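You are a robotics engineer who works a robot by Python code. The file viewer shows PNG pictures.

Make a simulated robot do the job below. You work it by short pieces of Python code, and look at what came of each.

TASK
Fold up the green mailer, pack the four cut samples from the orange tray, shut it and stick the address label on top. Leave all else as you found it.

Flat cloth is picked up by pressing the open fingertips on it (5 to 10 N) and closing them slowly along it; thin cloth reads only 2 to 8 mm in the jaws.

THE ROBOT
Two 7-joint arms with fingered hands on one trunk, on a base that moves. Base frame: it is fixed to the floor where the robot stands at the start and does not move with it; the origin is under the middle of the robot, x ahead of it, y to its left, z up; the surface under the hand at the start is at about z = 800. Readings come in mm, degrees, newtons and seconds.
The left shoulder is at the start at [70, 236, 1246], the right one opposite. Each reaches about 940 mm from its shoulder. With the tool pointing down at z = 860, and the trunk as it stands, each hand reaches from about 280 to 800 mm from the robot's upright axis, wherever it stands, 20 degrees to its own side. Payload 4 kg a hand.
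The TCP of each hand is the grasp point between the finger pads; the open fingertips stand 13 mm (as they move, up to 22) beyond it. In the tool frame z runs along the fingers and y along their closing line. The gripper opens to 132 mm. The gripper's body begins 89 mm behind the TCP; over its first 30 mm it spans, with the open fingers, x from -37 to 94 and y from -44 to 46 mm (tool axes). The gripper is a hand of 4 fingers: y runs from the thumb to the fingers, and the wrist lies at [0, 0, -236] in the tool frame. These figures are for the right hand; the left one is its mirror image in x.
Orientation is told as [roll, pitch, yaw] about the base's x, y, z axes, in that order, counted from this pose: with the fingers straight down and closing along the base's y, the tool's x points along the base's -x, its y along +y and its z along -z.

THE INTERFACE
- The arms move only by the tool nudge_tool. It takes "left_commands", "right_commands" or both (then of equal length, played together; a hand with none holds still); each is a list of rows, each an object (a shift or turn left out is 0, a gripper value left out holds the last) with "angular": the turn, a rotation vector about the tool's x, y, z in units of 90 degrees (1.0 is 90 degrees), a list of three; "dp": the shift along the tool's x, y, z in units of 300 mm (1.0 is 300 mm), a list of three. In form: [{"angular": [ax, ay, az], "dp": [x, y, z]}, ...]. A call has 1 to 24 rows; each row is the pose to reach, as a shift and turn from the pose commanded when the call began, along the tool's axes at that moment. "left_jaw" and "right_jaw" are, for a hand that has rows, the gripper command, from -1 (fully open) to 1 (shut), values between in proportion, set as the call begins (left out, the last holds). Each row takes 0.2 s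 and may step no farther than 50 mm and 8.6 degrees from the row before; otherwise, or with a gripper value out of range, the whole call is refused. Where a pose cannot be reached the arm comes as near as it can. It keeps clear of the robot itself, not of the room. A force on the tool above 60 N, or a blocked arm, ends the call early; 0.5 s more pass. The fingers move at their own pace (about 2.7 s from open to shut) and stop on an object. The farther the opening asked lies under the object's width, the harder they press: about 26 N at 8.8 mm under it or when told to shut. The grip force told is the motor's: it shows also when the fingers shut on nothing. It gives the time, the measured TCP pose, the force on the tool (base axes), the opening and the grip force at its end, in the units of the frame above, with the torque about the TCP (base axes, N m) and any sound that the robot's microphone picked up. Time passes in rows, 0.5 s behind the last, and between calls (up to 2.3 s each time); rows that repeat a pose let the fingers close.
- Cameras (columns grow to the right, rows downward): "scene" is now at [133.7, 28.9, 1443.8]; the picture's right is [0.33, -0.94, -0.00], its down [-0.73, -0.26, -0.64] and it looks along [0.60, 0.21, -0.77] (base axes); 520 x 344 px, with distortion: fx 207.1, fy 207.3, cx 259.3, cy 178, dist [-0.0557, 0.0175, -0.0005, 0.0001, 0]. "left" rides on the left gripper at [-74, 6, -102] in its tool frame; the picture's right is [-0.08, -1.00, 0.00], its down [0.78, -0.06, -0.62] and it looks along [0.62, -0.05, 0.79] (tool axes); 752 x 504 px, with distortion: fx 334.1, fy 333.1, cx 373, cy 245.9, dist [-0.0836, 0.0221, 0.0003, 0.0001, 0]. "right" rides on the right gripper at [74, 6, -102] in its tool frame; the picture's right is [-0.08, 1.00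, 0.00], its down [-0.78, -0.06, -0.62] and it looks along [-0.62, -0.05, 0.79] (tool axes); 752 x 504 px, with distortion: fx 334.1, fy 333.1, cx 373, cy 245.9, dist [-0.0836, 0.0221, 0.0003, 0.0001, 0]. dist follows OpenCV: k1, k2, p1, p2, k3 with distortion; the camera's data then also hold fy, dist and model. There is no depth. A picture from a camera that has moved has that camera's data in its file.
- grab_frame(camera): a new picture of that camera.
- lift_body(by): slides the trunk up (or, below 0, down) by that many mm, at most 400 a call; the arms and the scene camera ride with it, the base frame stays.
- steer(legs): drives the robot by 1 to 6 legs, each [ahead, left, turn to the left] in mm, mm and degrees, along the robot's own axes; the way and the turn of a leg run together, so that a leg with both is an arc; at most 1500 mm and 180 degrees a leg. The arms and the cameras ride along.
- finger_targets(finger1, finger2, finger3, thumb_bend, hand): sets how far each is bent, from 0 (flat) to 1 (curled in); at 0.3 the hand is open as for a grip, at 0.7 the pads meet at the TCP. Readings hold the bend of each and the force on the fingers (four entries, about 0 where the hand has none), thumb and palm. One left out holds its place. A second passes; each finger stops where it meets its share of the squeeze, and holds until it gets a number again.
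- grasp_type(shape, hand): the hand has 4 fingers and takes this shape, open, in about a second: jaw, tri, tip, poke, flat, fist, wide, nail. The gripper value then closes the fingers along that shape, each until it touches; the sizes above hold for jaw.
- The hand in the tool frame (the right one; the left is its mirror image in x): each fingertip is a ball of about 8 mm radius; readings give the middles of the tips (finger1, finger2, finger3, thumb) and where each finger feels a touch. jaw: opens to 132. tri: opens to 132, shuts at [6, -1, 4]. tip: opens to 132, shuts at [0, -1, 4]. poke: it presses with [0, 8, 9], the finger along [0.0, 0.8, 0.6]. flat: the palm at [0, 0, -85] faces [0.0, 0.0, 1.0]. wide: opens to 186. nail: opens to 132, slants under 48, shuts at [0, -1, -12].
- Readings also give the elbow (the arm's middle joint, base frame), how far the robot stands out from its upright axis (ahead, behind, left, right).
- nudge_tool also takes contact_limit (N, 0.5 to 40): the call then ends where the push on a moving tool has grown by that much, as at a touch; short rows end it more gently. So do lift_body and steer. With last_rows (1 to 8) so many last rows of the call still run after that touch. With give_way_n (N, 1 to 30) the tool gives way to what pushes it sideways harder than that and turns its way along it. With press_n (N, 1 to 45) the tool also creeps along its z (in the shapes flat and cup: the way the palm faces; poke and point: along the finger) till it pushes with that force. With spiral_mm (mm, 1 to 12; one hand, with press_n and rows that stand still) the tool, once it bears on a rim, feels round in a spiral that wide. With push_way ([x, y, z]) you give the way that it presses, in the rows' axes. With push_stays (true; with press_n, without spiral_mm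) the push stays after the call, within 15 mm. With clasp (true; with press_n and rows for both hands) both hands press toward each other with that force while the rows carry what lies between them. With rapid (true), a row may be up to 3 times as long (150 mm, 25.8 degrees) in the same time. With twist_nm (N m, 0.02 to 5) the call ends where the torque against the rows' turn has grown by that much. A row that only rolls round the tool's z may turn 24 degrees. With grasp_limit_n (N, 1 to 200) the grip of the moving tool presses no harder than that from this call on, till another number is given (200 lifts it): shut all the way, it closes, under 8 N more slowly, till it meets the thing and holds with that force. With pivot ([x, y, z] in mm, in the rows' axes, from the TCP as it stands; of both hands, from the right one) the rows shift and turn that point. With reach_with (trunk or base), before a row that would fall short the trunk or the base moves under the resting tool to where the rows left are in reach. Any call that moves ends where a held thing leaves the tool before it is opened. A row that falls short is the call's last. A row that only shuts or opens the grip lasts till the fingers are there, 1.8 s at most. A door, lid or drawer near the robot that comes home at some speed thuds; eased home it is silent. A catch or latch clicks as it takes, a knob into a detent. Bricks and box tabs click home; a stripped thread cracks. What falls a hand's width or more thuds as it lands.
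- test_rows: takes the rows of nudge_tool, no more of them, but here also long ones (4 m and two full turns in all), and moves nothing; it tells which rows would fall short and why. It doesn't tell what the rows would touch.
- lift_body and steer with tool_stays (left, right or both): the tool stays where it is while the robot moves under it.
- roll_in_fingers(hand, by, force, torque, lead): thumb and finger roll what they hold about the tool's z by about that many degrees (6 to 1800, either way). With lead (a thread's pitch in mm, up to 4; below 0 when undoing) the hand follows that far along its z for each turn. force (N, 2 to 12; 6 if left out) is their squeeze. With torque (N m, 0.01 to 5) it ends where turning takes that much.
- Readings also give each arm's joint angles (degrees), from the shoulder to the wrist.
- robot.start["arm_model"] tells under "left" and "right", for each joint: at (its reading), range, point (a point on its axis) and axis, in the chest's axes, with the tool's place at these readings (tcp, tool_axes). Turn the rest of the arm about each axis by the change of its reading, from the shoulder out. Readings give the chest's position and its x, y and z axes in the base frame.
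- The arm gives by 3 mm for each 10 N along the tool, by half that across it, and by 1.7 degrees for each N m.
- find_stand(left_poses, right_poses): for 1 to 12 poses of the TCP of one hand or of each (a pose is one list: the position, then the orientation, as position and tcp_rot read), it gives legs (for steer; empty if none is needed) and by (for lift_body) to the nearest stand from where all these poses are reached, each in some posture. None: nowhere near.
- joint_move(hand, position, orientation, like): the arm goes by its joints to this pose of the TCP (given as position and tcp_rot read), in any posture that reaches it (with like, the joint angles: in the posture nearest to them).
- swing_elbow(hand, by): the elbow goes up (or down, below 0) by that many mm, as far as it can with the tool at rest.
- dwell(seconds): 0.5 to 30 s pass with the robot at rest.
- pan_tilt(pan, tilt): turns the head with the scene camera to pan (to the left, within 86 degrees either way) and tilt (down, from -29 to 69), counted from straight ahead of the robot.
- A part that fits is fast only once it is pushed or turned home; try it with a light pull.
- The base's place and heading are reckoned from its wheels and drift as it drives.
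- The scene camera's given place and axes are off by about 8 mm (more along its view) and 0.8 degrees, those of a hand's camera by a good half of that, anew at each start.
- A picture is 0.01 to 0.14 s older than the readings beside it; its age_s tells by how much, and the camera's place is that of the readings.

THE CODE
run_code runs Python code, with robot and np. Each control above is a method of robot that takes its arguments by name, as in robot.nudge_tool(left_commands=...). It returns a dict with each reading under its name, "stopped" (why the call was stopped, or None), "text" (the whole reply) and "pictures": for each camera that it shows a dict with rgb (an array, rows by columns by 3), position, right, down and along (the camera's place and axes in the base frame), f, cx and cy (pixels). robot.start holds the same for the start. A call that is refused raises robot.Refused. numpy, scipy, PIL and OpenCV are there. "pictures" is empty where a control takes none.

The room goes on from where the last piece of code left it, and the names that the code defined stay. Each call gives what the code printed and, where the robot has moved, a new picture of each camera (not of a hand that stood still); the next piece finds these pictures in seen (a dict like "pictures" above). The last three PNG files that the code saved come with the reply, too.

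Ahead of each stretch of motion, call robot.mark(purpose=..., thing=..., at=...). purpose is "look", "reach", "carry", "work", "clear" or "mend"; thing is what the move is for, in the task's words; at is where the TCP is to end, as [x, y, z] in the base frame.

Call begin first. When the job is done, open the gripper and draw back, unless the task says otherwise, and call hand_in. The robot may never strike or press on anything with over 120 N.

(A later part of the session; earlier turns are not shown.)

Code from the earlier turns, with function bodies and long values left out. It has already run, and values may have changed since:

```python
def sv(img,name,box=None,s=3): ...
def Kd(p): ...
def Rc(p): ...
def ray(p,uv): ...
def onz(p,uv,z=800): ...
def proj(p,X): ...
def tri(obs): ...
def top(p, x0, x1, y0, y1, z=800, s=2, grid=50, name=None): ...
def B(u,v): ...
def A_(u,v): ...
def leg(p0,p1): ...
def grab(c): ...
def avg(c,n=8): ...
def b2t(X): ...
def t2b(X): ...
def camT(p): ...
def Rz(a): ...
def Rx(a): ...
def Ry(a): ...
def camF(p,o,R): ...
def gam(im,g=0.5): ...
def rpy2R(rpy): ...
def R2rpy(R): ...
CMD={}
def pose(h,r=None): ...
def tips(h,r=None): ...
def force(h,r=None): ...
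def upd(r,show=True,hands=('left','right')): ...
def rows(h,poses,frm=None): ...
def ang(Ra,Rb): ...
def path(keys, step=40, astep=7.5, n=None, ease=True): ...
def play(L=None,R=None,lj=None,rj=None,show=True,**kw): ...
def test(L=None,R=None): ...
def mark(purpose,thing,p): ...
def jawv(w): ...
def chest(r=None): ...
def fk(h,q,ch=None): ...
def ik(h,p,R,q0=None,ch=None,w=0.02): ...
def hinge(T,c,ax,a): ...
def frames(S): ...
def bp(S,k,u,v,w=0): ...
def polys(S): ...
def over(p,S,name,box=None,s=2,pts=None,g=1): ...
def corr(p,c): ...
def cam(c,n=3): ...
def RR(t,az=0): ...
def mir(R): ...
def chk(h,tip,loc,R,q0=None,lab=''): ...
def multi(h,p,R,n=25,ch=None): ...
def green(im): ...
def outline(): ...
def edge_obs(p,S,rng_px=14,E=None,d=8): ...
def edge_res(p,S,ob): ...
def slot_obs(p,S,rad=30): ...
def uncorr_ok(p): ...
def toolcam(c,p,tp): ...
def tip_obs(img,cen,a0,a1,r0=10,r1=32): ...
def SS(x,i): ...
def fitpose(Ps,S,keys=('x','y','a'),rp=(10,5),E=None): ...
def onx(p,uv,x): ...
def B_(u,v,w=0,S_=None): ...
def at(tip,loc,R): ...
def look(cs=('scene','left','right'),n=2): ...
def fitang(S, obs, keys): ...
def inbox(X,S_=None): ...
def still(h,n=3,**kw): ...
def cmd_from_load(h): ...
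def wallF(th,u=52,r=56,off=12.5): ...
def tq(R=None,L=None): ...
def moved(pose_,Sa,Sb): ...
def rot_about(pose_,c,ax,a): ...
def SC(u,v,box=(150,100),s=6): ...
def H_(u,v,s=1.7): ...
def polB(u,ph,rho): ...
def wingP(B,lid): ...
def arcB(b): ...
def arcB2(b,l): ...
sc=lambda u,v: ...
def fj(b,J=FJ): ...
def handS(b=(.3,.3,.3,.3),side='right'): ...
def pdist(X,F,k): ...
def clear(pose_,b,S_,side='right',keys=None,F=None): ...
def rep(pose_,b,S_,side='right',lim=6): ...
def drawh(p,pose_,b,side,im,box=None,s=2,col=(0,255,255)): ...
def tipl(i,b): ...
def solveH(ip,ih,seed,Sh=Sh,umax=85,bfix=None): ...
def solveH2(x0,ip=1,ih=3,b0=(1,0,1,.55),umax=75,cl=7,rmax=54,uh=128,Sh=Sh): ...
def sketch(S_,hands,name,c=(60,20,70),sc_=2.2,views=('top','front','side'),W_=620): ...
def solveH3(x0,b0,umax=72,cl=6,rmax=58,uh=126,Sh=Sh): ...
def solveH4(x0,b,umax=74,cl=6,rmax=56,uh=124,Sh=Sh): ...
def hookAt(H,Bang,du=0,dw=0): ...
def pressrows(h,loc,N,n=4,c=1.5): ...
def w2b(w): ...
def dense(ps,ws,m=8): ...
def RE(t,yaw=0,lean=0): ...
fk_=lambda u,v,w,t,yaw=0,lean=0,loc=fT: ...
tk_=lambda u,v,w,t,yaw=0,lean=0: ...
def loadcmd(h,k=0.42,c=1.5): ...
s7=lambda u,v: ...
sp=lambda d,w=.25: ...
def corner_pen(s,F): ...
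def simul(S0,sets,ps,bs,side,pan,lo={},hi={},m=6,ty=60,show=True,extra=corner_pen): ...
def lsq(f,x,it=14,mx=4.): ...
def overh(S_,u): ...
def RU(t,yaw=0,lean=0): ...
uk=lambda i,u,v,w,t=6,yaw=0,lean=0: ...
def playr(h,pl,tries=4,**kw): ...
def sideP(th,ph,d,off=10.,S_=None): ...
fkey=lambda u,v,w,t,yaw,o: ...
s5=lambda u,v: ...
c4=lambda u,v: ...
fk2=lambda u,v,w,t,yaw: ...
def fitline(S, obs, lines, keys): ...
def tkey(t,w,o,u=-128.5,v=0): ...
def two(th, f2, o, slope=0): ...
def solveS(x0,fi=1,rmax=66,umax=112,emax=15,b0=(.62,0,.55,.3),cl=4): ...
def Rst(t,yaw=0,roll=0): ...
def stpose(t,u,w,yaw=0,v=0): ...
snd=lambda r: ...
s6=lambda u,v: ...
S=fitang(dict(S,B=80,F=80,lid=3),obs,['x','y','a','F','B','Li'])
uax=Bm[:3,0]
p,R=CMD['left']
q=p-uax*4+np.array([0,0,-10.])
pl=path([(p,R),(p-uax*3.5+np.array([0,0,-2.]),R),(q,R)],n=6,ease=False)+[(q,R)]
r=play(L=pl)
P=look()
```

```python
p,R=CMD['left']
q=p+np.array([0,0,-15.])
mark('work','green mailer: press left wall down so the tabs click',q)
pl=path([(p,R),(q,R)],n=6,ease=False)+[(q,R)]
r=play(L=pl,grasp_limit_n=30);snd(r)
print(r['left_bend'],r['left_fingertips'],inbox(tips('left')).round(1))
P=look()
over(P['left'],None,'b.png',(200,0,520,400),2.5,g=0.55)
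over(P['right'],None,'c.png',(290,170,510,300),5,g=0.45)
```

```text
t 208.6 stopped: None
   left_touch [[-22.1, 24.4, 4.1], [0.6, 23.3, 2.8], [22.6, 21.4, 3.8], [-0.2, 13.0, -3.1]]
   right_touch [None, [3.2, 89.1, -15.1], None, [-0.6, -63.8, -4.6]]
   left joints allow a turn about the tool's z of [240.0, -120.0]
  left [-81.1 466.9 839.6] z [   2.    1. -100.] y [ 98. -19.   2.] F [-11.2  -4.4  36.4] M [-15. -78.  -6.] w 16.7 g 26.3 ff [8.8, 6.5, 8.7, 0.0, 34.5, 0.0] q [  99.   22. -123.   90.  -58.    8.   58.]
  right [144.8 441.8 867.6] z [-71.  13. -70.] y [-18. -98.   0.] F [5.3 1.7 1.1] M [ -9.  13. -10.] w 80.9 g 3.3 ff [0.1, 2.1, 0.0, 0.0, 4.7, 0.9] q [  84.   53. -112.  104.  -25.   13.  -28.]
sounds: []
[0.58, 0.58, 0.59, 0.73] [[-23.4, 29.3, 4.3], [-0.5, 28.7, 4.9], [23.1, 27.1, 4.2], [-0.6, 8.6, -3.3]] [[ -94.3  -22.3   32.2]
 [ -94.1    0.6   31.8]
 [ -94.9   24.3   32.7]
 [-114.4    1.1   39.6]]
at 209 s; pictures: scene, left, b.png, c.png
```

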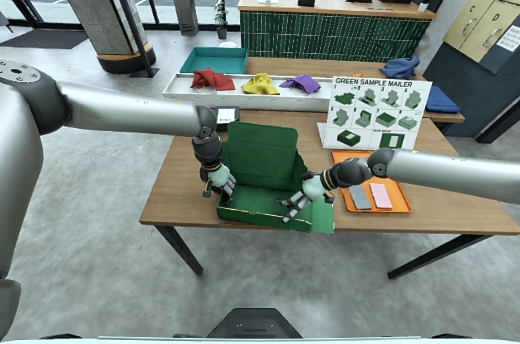

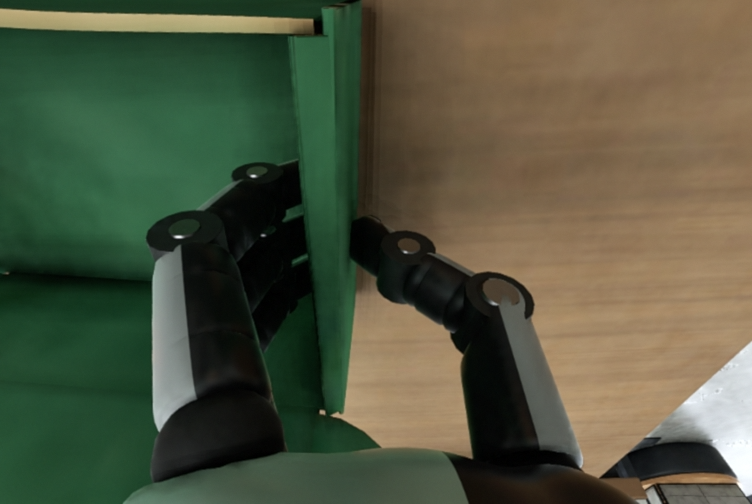

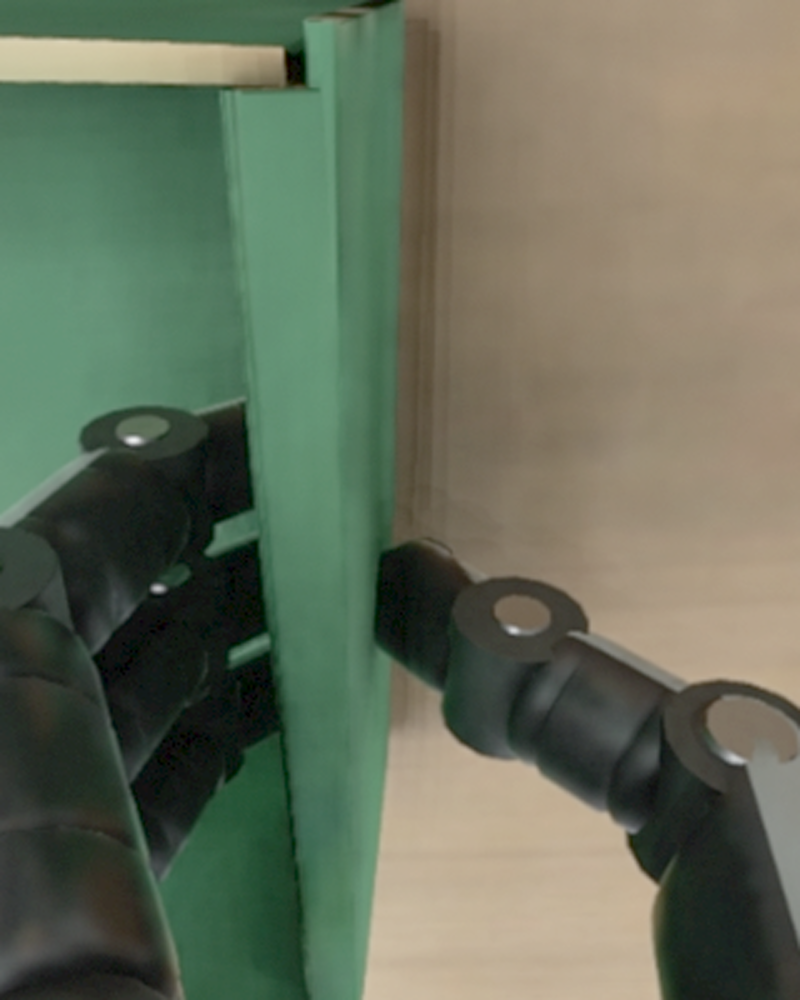

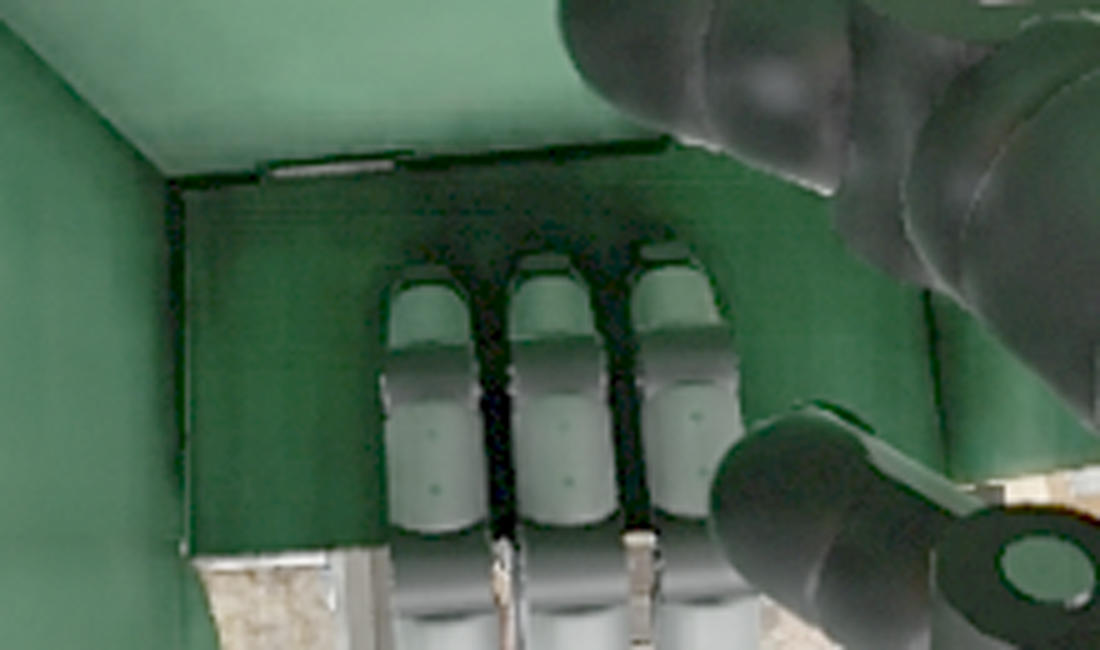

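```python
P=look(n=8)
over(P['left'],None,'b.png',(295,375,375,435),12,g=0.7)
over(P['left'],None,'a.png',(270,0,380,60),10,g=0.7)
over(P['right'],None,'c.png',(315,185,395,220),14,g=0.4)
print(r['text'])
```

```text
time: 208.6
left_position: [724.7, -272.3, 839.6]
left_tcp_rot: [1.2, 0.6, -93.6]
left_wrist_force: [-10.6, -5.8, 36.4]
left_moment: [-0.05, -0.79, -0.06]
left_gripper_width: 16.7
left_gripper_force: 26.3
left_shape: jaw
left_bend: [0.58, 0.58, 0.59, 0.73]
left_finger forces: [8.8, 6.5, 8.7, 0.0, 34.5, 0.0]
left_fingertips: [[-23.4, 29.3, 4.3], [-0.5, 28.7, 4.9], [23.1, 27.1, 4.2], [-0.6, 8.6, -3.3]]
left_touch: [[-22.1, 24.4, 4.1], [0.6, 23.3, 2.8], [22.6, 21.4, 3.8], [-0.2, 13.0, -3.1]]
left_joint angles: [99.2, 21.9, -123.4, 90.5, -58.5, 8.4, 57.7]
left_elbow: [534.8, -448.8, 1288.1]
right_position: [952.0, -269.3, 867.6]
right_tcp_rot: [0.2, -45.9, 176.4]
right_wrist_force: [5.1, 2.3, 1.1]
right_moment: [-0.11, 0.12, -0.1]
right_gripper_width: 80.9
right_gripper_force: 3.3
right_shape: fingers
right_bend: [0.62, 0.06, 0.55, 0.38]
right_finger forces: [0.1, 2.1, 0.0, 0.0, 4.7, 0.9]
right_fingertips: [[22.7, 21.7, 5.0], [-0.4, 98.9, -9.4], [-22.8, 31.7, 5.4], [0.0, -71.5, -4.6]]
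right_touch: [-, [3.2, 89.1, -15.1], -, [-0.6, -63.8, -4.6]]
right_joint angles: [83.6, 52.7, -111.5, 104.1, -25.1, 13.1, -28.3]
right_elbow: [1374.7, -442.8, 1213.4]
left joints allow a turn about the tool's z of: [240.0, -120.0]
trunk travel left (down, up): [-731.0, 209.0]
robot x, y, heading: [923.0, -805.5, 97.1]
stands out: [615.0, 288.0, 422.0, 574.0]
chest position: [923.1, -803.9, 1252.4]
chest axes: [[-0.1245, 0.9922, -0.0002], [-0.9922, -0.1245, 0.0005], [0.0005, 0.0002, 1.0]]
head pan, tilt: [0.0, 52.0]
at 209 s; pictures: b.png, a.png, c.png
```

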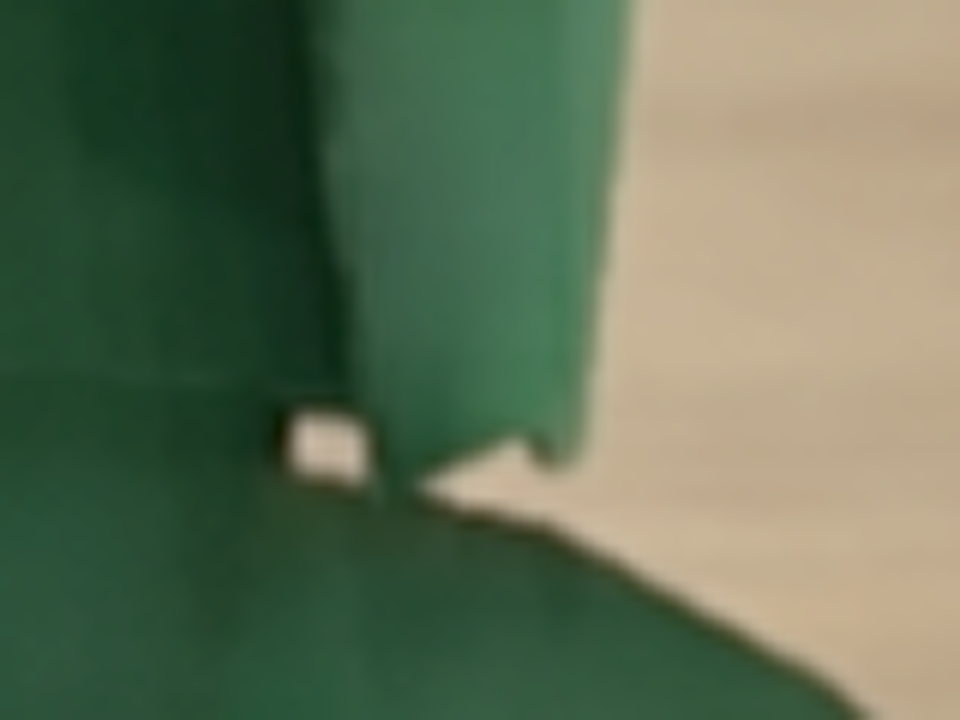

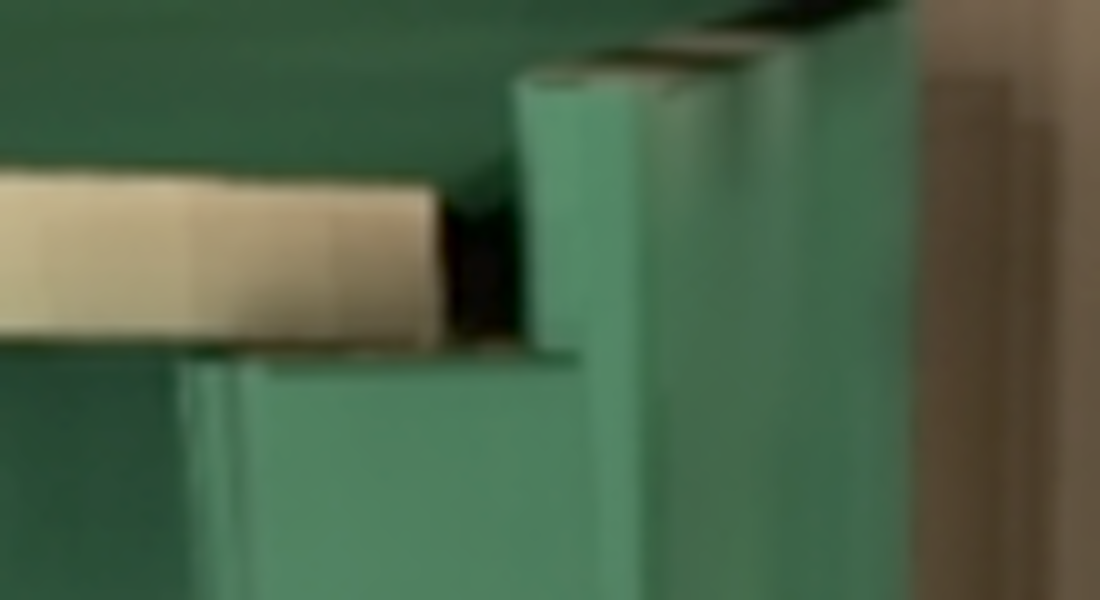

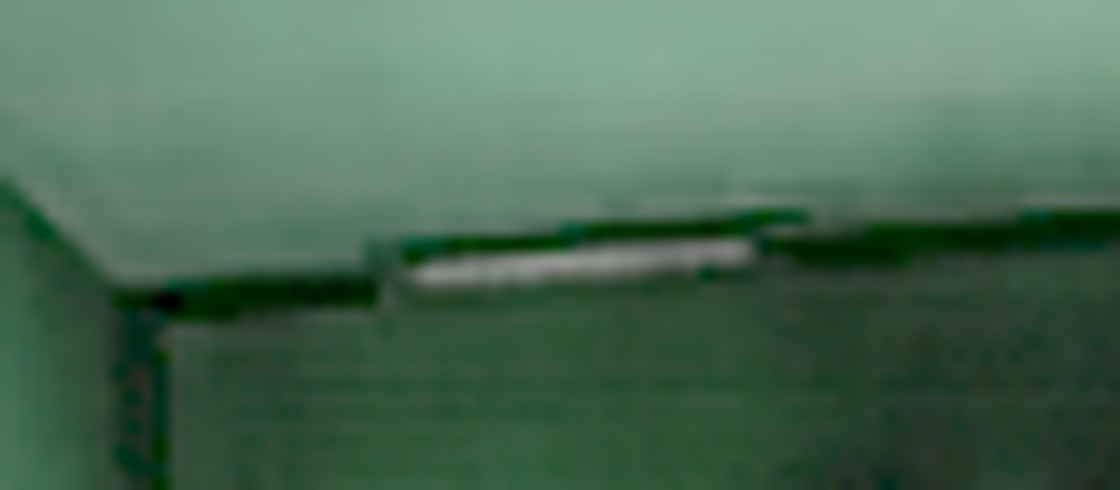

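```python
p,R=CMD['left'];print(p)
q=np.array([-81.8,465.3,837.5])
mark('work','green mailer: ease the pinch on the left wall',q)
pl=path([(p,R),(q,R)],n=4,ease=False)+[(q,R)]
r=play(L=pl,grasp_limit_n=7);snd(r)
print(r['left_bend'],r['left_fingertips'],inbox(tips('left')).round(1))
P=look(n=4)
over(P['left'],None,'b.png',(200,0,520,440),2.3,g=0.55)
over(P['right'],None,'c.png',(315,185,395,220),14,g=0.4)
over(P['right'],None,'a.png',None,1.6,g=0.7)
```

```text
[-77.7 465.9 824.1]
t 210.0 stopped: None
   left_touch [[-22.5, 24.1, 4.6], None, [23.1, 22.4, 4.7], [0.2, 13.5, -0.3]]
   right_touch [None, [2.6, 89.9, -15.6], None, [-0.7, -62.7, -4.3]]
   left joints allow a turn about the tool's z of [240.0, -120.0]
  left [-82.9 464.4 837.2] z [   0.    0. -100.] y [ 98. -18.  -0.] F [ 1.2 -0.1  1.1] M [ 2. -2.  1.] w 14.5 g 7.0 ff [1.6, 0.0, 1.2, 0.0, 1.7, 0.0] q [  99.   22. -124.   91.  -60.    8.   58.]
  right [142.3 442.8 867.4] z [-71.  13. -70.] y [-18. -98.   0.] F [-0.2  0.1  1.7] M [-7.  5.  1.] w 80.5 g 3.4 ff [0.1, 2.6, 0.0, 0.1, 3.1, 0.7] q [  84.   53. -112.  105.  -25.   13.  -28.]
sounds: []
[0.56, 0.56, 0.57, 0.7] [[-22.9, 31.1, 5.2], [0.8, 31.9, 4.6], [22.5, 29.6, 4.8], [0.1, 5.4, 0.1]] [[ -93.9  -24.6   28.4]
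 [ -92.4   -0.9   29.1]
 [ -94.    20.9   29. ]
 [-118.9   -0.8   33.6]]
at 210 s; pictures: scene, b.png, c.png, a.png
```

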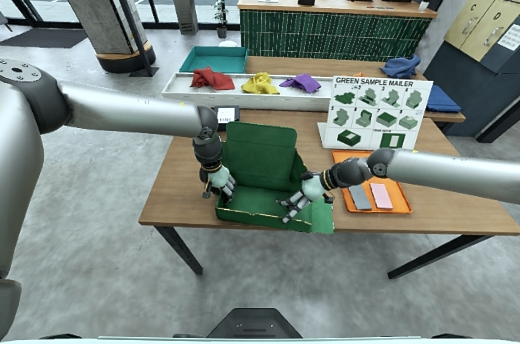

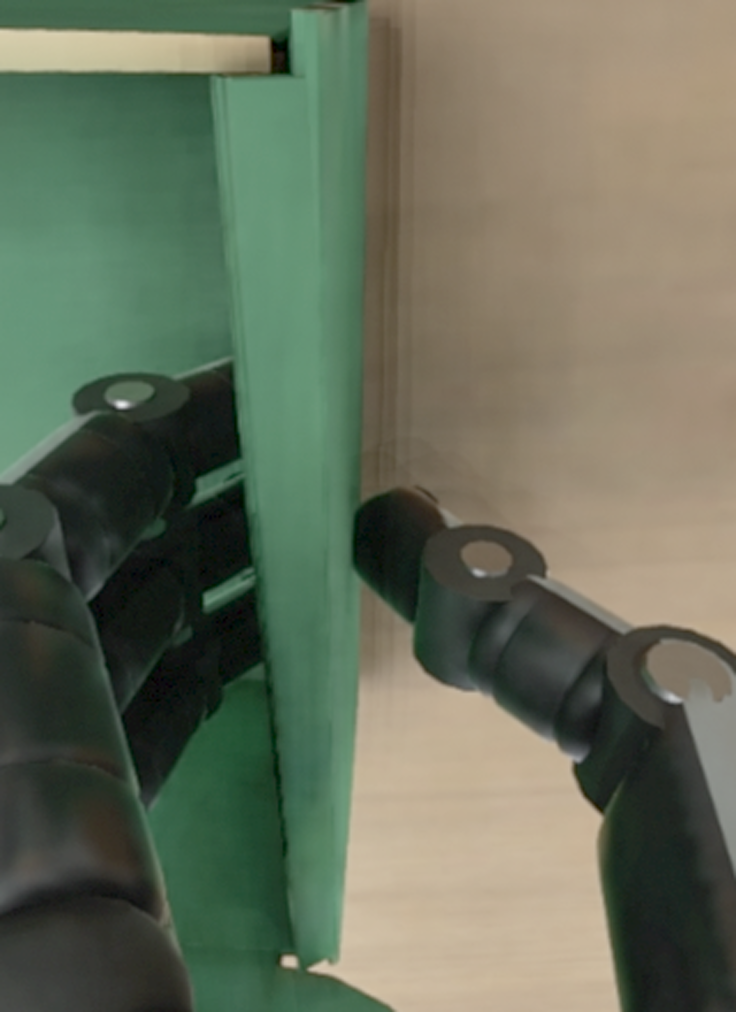

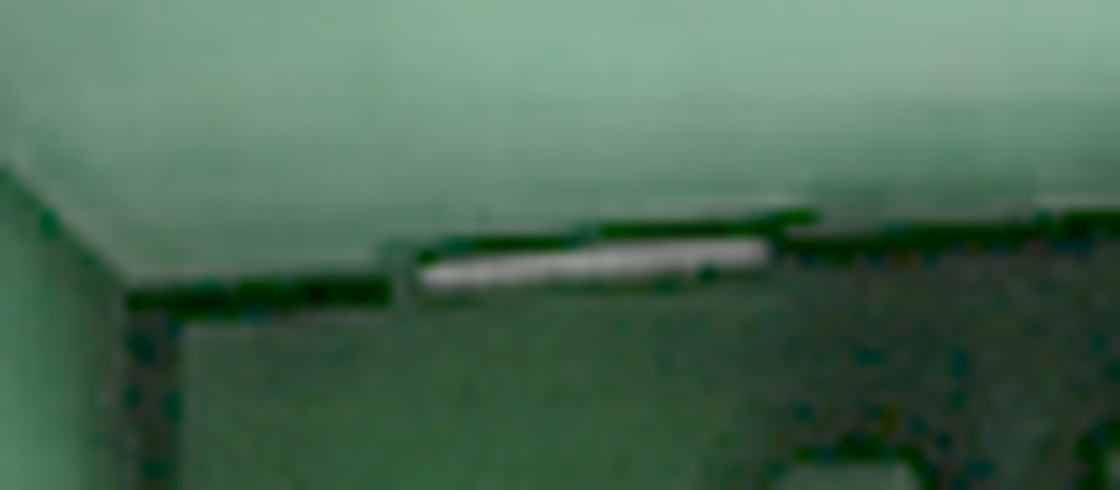

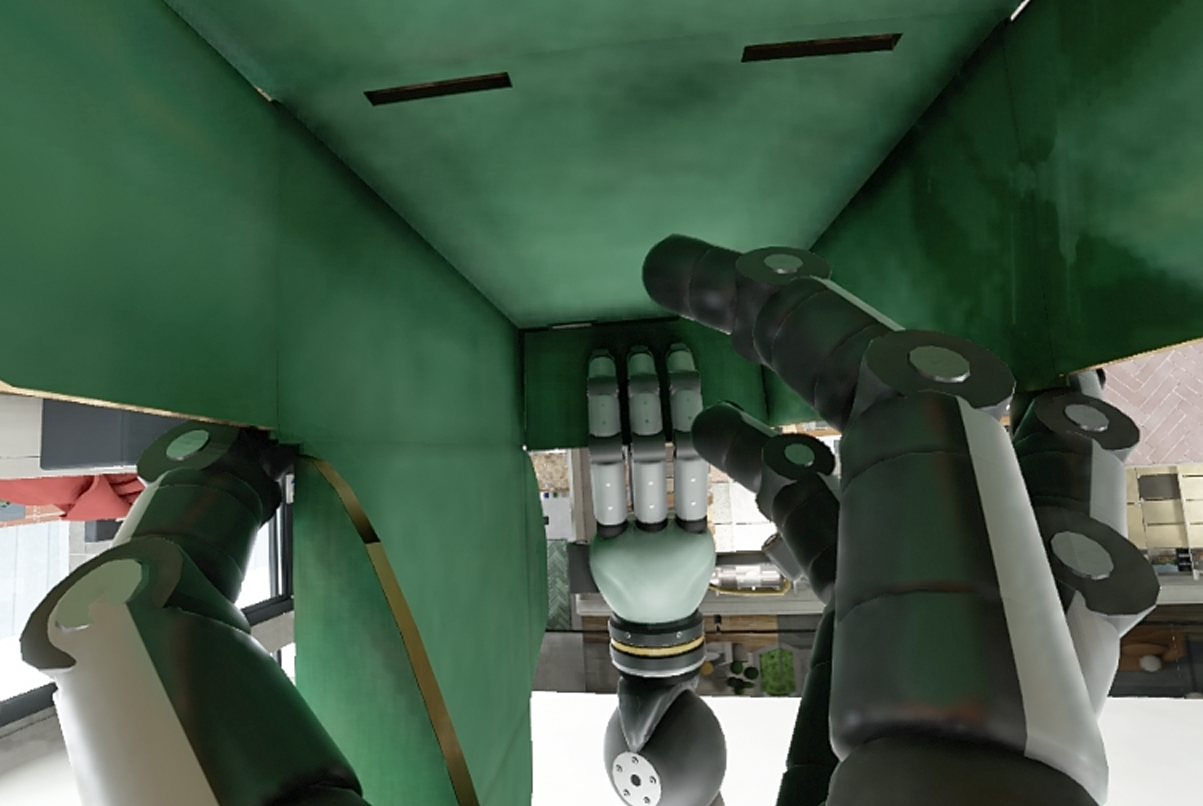

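```python
px=np.array([(364,92),(509,72),(511,86),(374,106),(745,47),(902,33),(893,50),(742,62),(275,102),(1005,20),(520,328)])/1.6-0.19
X=np.array([onz(P['right'],u,803.5) for u in px]).reshape(-1,3)
print(inbox(X).round(1))
S.update(x=40+9*0.988,y=446.1-9*0.153,Ls=63,Li=117)
Bm=frames(S)['base'];uax=Bm[:3,0];vax=Bm[:3,1]
print(inbox(X).round(1))
print(inbox(tips('left')).round(1));print(inbox(tips('right')).round(1))
over(P['left'],S,'b.png',None,1.6,g=0.7)
over(P['right'],S,'a.png',None,1.6,g=0.7)
bR=(.62,.06,.55,.33);bL=(.56,.56,.57,.72)
print(rep(pose('right'),bR,S))
sketch(S,[(pose('right'),bR,'right'),(pose('left'),bL,'left')],'c.png',c=(30,0,100),sc_=1.3,W_=560)
```

```text
[[ 123.1   57.9    0. ]
 [ 123.3   25.7    0. ]
 [ 118.9   26.3    0. ]
 [ 118.2   58.1    0. ]
 [ 123.5  -23.5    0. ]
 [ 124.2  -55.5    0. ]
 [ 119.3  -55.9    0. ]
 [ 119.   -23.7    0. ]
 [ 124.2   78.2    0. ]
 [ 125.7  -75.4    0. ]
 [-108.7   74.2    0. ]]
[[ 114.1   57.9    0. ]
 [ 114.3   25.7    0. ]
 [ 109.9   26.3    0. ]
 [ 109.2   58.1    0. ]
 [ 114.5  -23.5    0. ]
 [ 115.2  -55.5    0. ]
 [ 110.3  -55.9    0. ]
 [ 110.   -23.7    0. ]
 [ 115.2   78.2    0. ]
 [ 116.7  -75.4    0. ]
 [-117.7   74.2    0. ]]
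[[-102.9  -24.6   28.4]
 [-101.4   -0.9   29.1]
 [-103.    20.9   29. ]
 [-127.9   -0.8   33.6]]
[[104.3  -9.7  44.2]
 [ 96.5 -86.6  71.1]
 [ 72.1 -18.7  76.6]
 [ 97.8  83.8  66.8]]
F/f2T -4, F/f2d -9, B/thT -3, B/thd -8, B/thm -3, lid/thd -8, lid/thm -4, eBR/thd -1, eBR/thm 0, eFR/f2d 2, wR/block -12, wR/body -12, wR/thd -7, wR/thm -6, wR/thp 3
at 210 s; pictures: b.png, a.png, c.png
```

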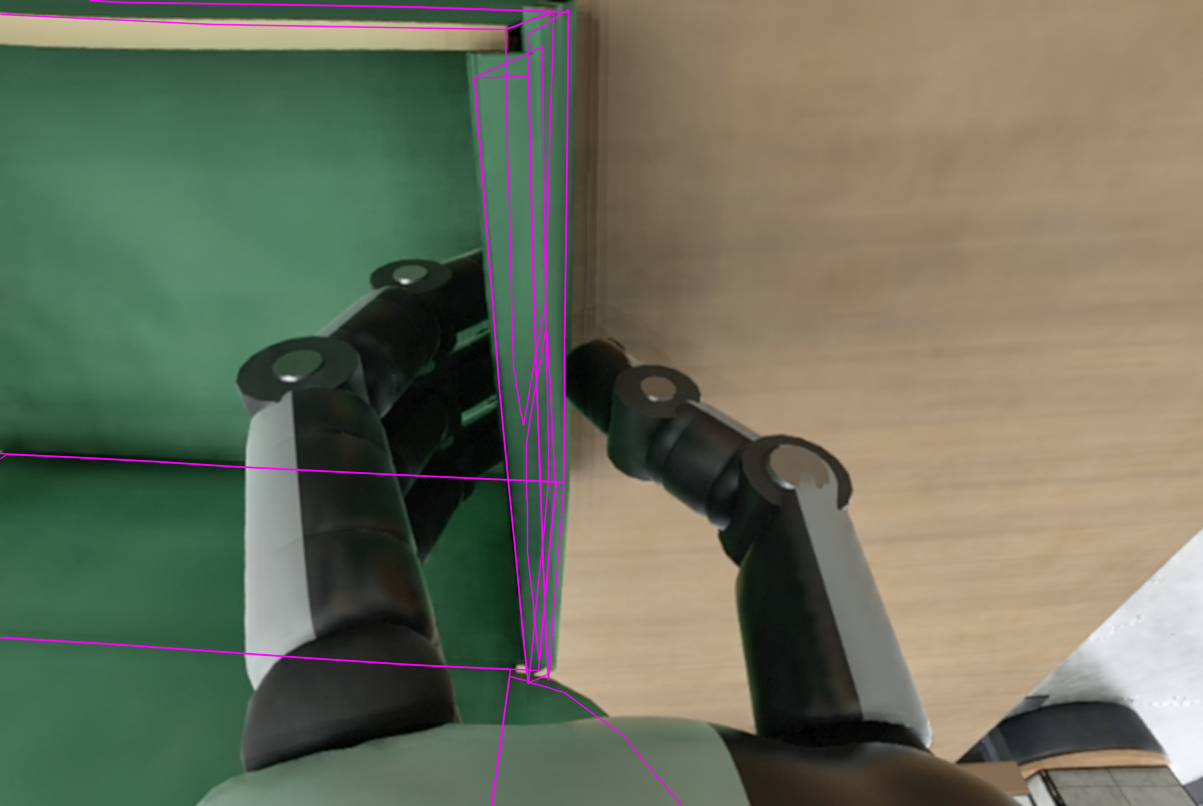

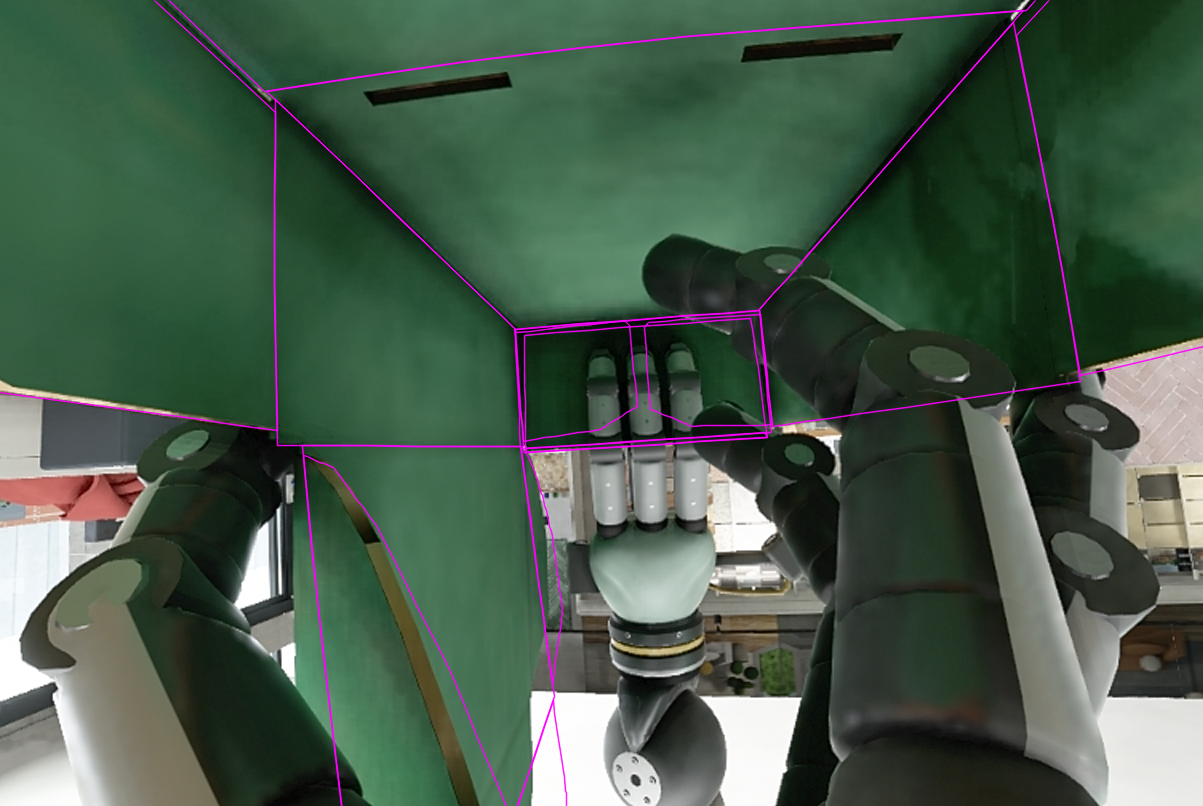

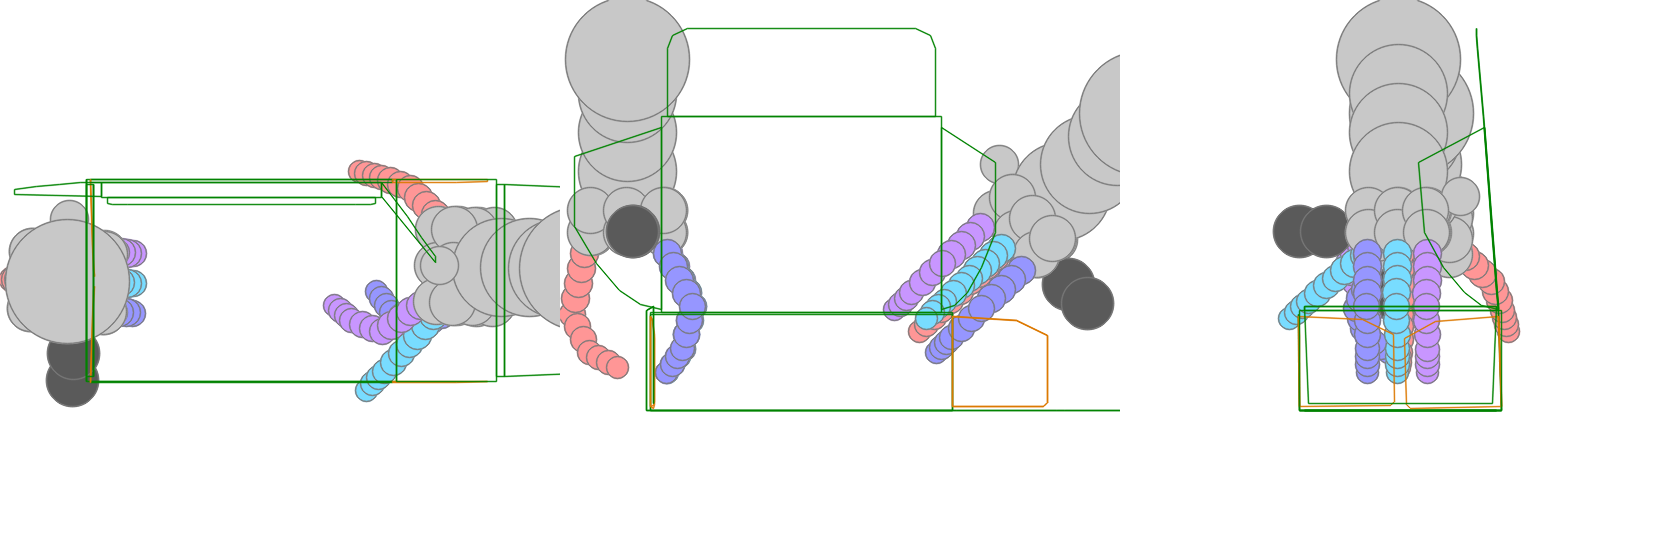

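```python
TH=np.array([0,-76,4.])
def thk(u,v,w,t,yaw): return at(B_(u,v,w),TH,Bm[:3,:3]@Rst(t,yaw))
p,R=pose('right');print(inbox(p+R@TH))
k1=[(p,R),thk(122,90,80,46,0),thk(156,88,104,47,0),thk(168,45,116,50,-3)]
k2=[k1[-1],thk(135,-15,122,54,-10),thk(20,-52,120,60,-18),thk(-85,-57,104,62,-20),thk(-112.5,-55,92,62,-20)]
pl=path(k1+k2[1:])
def handdist(pa,ba,sa,pb,bb,sb):
    A,ra,na=handS(ba,sa);B,rb,nb=handS(bb,sb);A=pa[0]+A@pa[1].T;B=pb[0]+B@pb[1].T
    D=np.linalg.norm(A[:,None]-B[None],axis=2)-ra[:,None]-rb[None];i,j=np.unravel_index(D.argmin(),D.shape);return round(D.min()),na[i],nb[j]
Sf=dict(S,F=86,B=85)
for i,q in enumerate(pl):
    b=(.62,0,.55,.25) if i<5 else (.3,.3,.3,.3)
    print(i,inbox(q[0]+q[1]@TH).round(),rep(q,b,Sf,lim=8),handdist(q,b,'right',pose('left'),bL,'left'))
print(tq(R=pl))
sketch(S,[(pl[-1],(.3,)*4,'right'),(pose('left'),bL,'left')],'c.png',c=(-30,-40,100),sc_=1.3,W_=560)
```

```text
[91.7 88.4 60.8]
0 [116.  90.  76.] B/thT 1, B/thd 2, lid/thT 4, lid/thd 6, eBR/thT 2, eBR/thd 3, eFR/f2T 7, wR/thT 4, wR/thd 5 (163, np.str_('f3T'), np.str_('f2m'))
1 [149.  90.  97.]  (199, np.str_('f3T'), np.str_('f2m'))
2 [162.  68. 112.]  (213, np.str_('f3T'), np.str_('f1m'))
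3 [167.  26. 119.]  (220, np.str_('f3T'), np.str_('f1m'))
4 [141. -11. 122.]  (202, np.str_('f3T'), np.str_('f1m'))
5 [107. -27. 122.]  (176, np.str_('thT'), np.str_('f1m'))
6 [ 67. -41. 121.]  (137, np.str_('thT'), np.str_('f1m'))
7 [ 26. -51. 120.]  (99, np.str_('thT'), np.str_('f1m'))
8 [-14. -56. 117.]  (64, np.str_('thT'), np.str_('f1p'))
9 [-52. -57. 111.]  (32, np.str_('thT'), np.str_('f1p'))
10 [-85. -57. 104.]  (13, np.str_('thT'), np.str_('f1p'))
11 [-112.  -55.   92.] L/thT 7, Ls/thT 2, Ls/thd 6, Li/thT 3, Li/thd 6 (16, np.str_('thd'), np.str_('f1p'))
every row is in reach
at 210 s; pictures: scene, c.png
```

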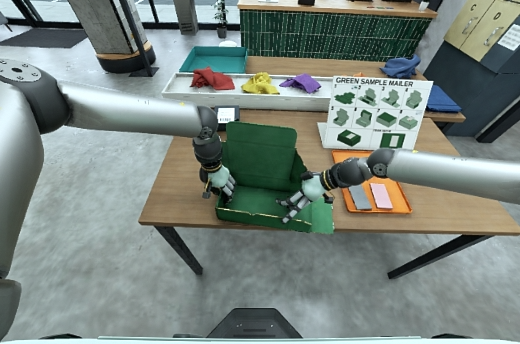

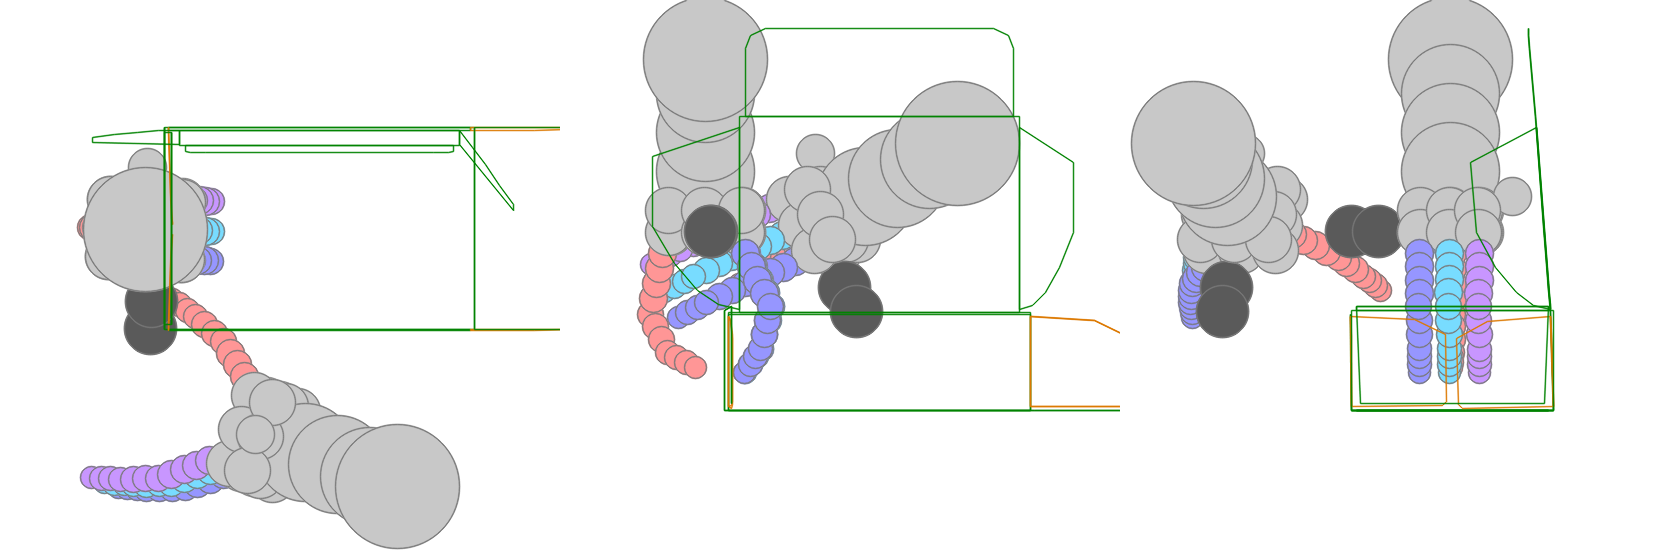

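```python
p,R=CMD['left'];q=p+np.array([0,0,-3.])
mark('work','green mailer: hold left wall pinched',q)
r=play(L=path([(p,R),(q,R)],n=3,ease=False),grasp_limit_n=17)
mark('clear','green mailer: front and back walls',pl[3][0])
r=robot.finger_targets(finger2=0.0,thumb_bend=0.25,hand='right');upd(r,False)
CMD['right']=pose('right')
pl=path([CMD['right']]+k1[1:]+k2[1:])
r=playr('right',pl[:5],grasp_limit_n=200)
mark('reach','green mailer: top of left wall',pl[-1][0])
r=playr('right',pl[5:],rj=-1);snd(r)
print(inbox(tips('right')).round(1))
P=look(n=4)
over(P['left'],None,'b.png',None,1.6,g=0.7)
over(P['right'],None,'a.png',None,1.6,g=0.7)
```

```text
t 210.7 stopped: None
   left_touch [[-23.6, 24.0, 5.5], [0.1, 22.1, 4.0], [22.6, 21.4, 3.6], [-0.1, 13.9, -0.6]]
   right_touch [None, [2.8, 89.6, -15.0], None, [0.9, -63.1, -5.1]]
   left joints allow a turn about the tool's z of [240.0, -120.0]
  left [-83.6 464.7 836.3] z [   0.    0. -100.] y [ 98. -18.   0.] F [-2.  -0.6  4.4] M [ -6. -14.   3.] w 14.4 g 17.1 ff [4.5, 2.2, 3.9, 0.0, 11.6, 0.1] q [  99.   22. -124.   91.  -60.    8.   58.]
  right [142.3 442.7 867.4] z [-71.  13. -70.] y [-18. -98.   0.] F [ 0.6 -0.2  1.9] M [-11.   3.  -3.] w 80.5 g 3.5 ff [0.0, 2.5, 0.1, 0.0, 3.3, 0.6] q [  84.   53. -112.  105.  -25.   13.  -28.]
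resume: stopped in row 3 (right hand): the held thing left the tool;
t 214.3 stopped: None
   left_touch [[-23.5, 23.2, 4.0], [0.0, 22.7, 5.1], [23.6, 23.0, 4.3], [-0.6, 14.0, -0.3]]
   right joints allow a turn about the tool's z of [200.0, -140.0]
  left [-84.1 464.5 836. ] z [   1.   -0. -100.] y [ 98. -18.   1.] F [-0.4 -1.6  0.8] M [ -1. -10.   0.] w 15.2 g 16.8 ff [4.2, 1.9, 4.1, 0.0, 10.6, 0.0] q [  99.   22. -124.   91.  -59.    8.   58.]
  right [162.6 336.7 926.7] z [-76.  25. -60.] y [-31. -95.  -0.] F [ 0.3 -0.3 -0.4] M [-4.  2. -3.] w 89.8 g 0.1 ff [0.0, 0.1, 0.0, 0.1, 0.0, 0.0] q [  82.   75. -112.  132.  -18.    1.  -28.]
t 216.6 stopped: None
   left_touch [[-22.7, 23.9, 3.8], [-0.4, 24.1, 5.5], [22.7, 22.4, 5.2], [-0.8, 15.6, -0.7]]
   right joints allow a turn about the tool's z of [250.0, -170.0]
  left [-84.2 464.5 836. ] z [   1.    0. -100.] y [ 98. -18.   1.] F [0.5 0.  0.7] M [  1. -10.  -4.] w 14.6 g 17.2 ff [4.2, 1.9, 5.2, 0.0, 11.1, 0.0] q [  99.   22. -124.   91.  -59.    8.   58.]
  right [-105.4  337.1  895. ] z [-77.  43. -47.] y [-48. -88.  -0.] F [-0.5  0.2  0. ] M [-1.  0.  0.] w 132.0 g 0.1 ff [0.0, 0.0, 0.1, 0.1, 0.0, 0.0] q [  63.   28. -108.  120.    6.  -40.  -26.]
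sounds: []
[[-155.2 -202.1   69. ]
 [-165.  -197.7   89.2]
 [-176.7 -194.3  108.7]
 [-112.4  -56.6   89.9]]
at 217 s; pictures: scene, right, b.png, a.png
```

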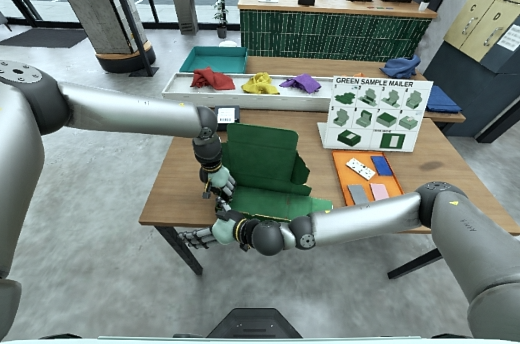

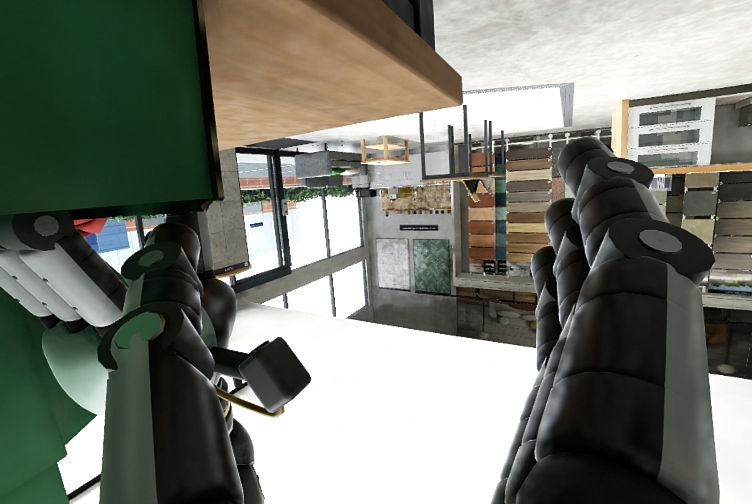

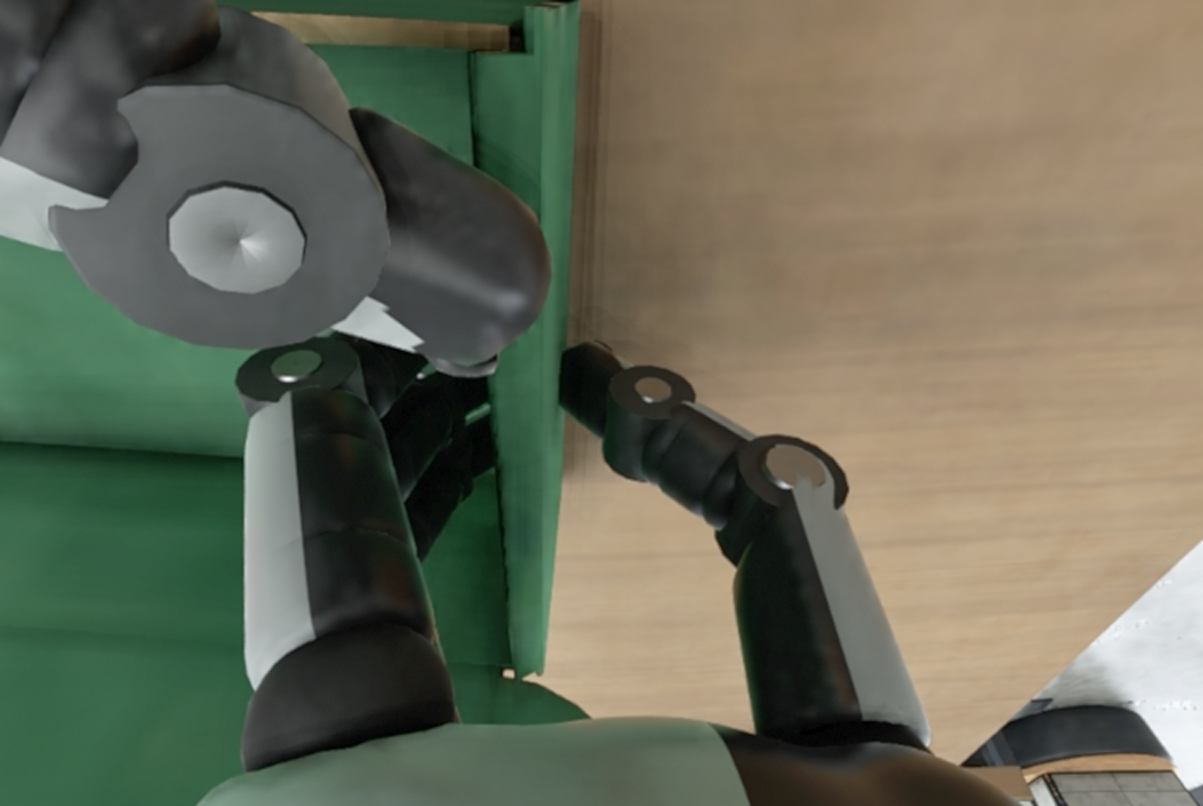

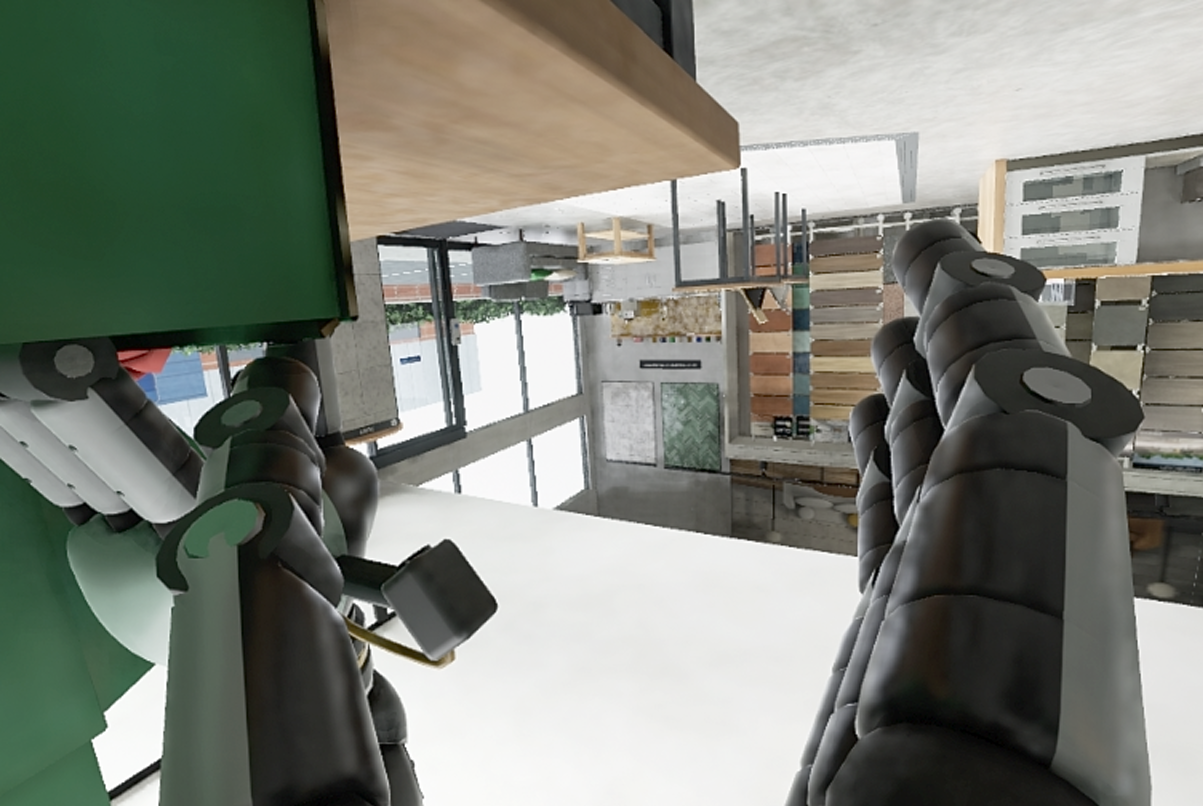

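```python
p,R=CMD['right'];q=p-uax*1.5+np.array([0,0,-3.])
mark('work','green mailer: press top of left wall down',q+np.array([0,0,-5]))
pw=[float(x) for x in R.T@np.array([0,0,-1.])]
r=play(R=[(q,R)]*8,press_n=28,push_way=pw,push_stays=True);snd(r)
print(inbox(tips('right')).round(1),r['right_fingertips'])
P=look(n=4)
over(P['left'],None,'b.png',None,1.6,g=0.7)
over(P['right'],None,'a.png',(0,100,380,340),3,g=0.6)
```

```text
t 218.7 stopped: None
   left_mean force [-1.22, 2.38, 0.01]
   left_touch [[-22.7, 23.7, 5.2], [0.4, 24.0, 5.0], [22.8, 24.1, 5.2], [0.0, 14.9, -2.1]]
   right_mean force [1.58, -3.4, 20.73]
   right_still pressing with 28
   right_touch [None, None, None, [4.5, -77.8, 6.2]]
   right joints allow a turn about the tool's z of [260.0, -170.0]
   heard click, click
  left [-84.6 464.3 834.1] z [   0.    0. -100.] y [ 98. -18.   0.] F [-0.9  2.7  0.4] M [-5.  1.  1.] w 14.8 g 17.2 ff [4.2, 1.9, 5.4, 0.0, 13.3, 0.0] q [  99.   21. -124.   90.  -59.    8.   58.]
  right [-107.4  337.   882.2] z [-76.  46. -46.] y [-49. -87.  -6.] F [ 1.6 -3.6 26.8] M [183. -94. -30.] w 132.0 g 0.0 ff [0.0, 0.0, 0.0, 0.1, 27.9, 0.0] q [  60.   27. -110.  118.   13.  -40.  -34.]
sounds: ['heard: click, click']
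[[-157.6 -200.8   51.6]
 [-167.4 -197.7   72.1]
 [-179.1 -195.4   91.7]
 [-113.2  -57.4   82.4]] [[22.8, 74.4, 4.5], [-0.1, 73.6, 4.3], [-23.0, 74.3, 5.8], [0.0, -77.1, 2.8]]
at 219 s; pictures: scene, right, b.png, a.png
```

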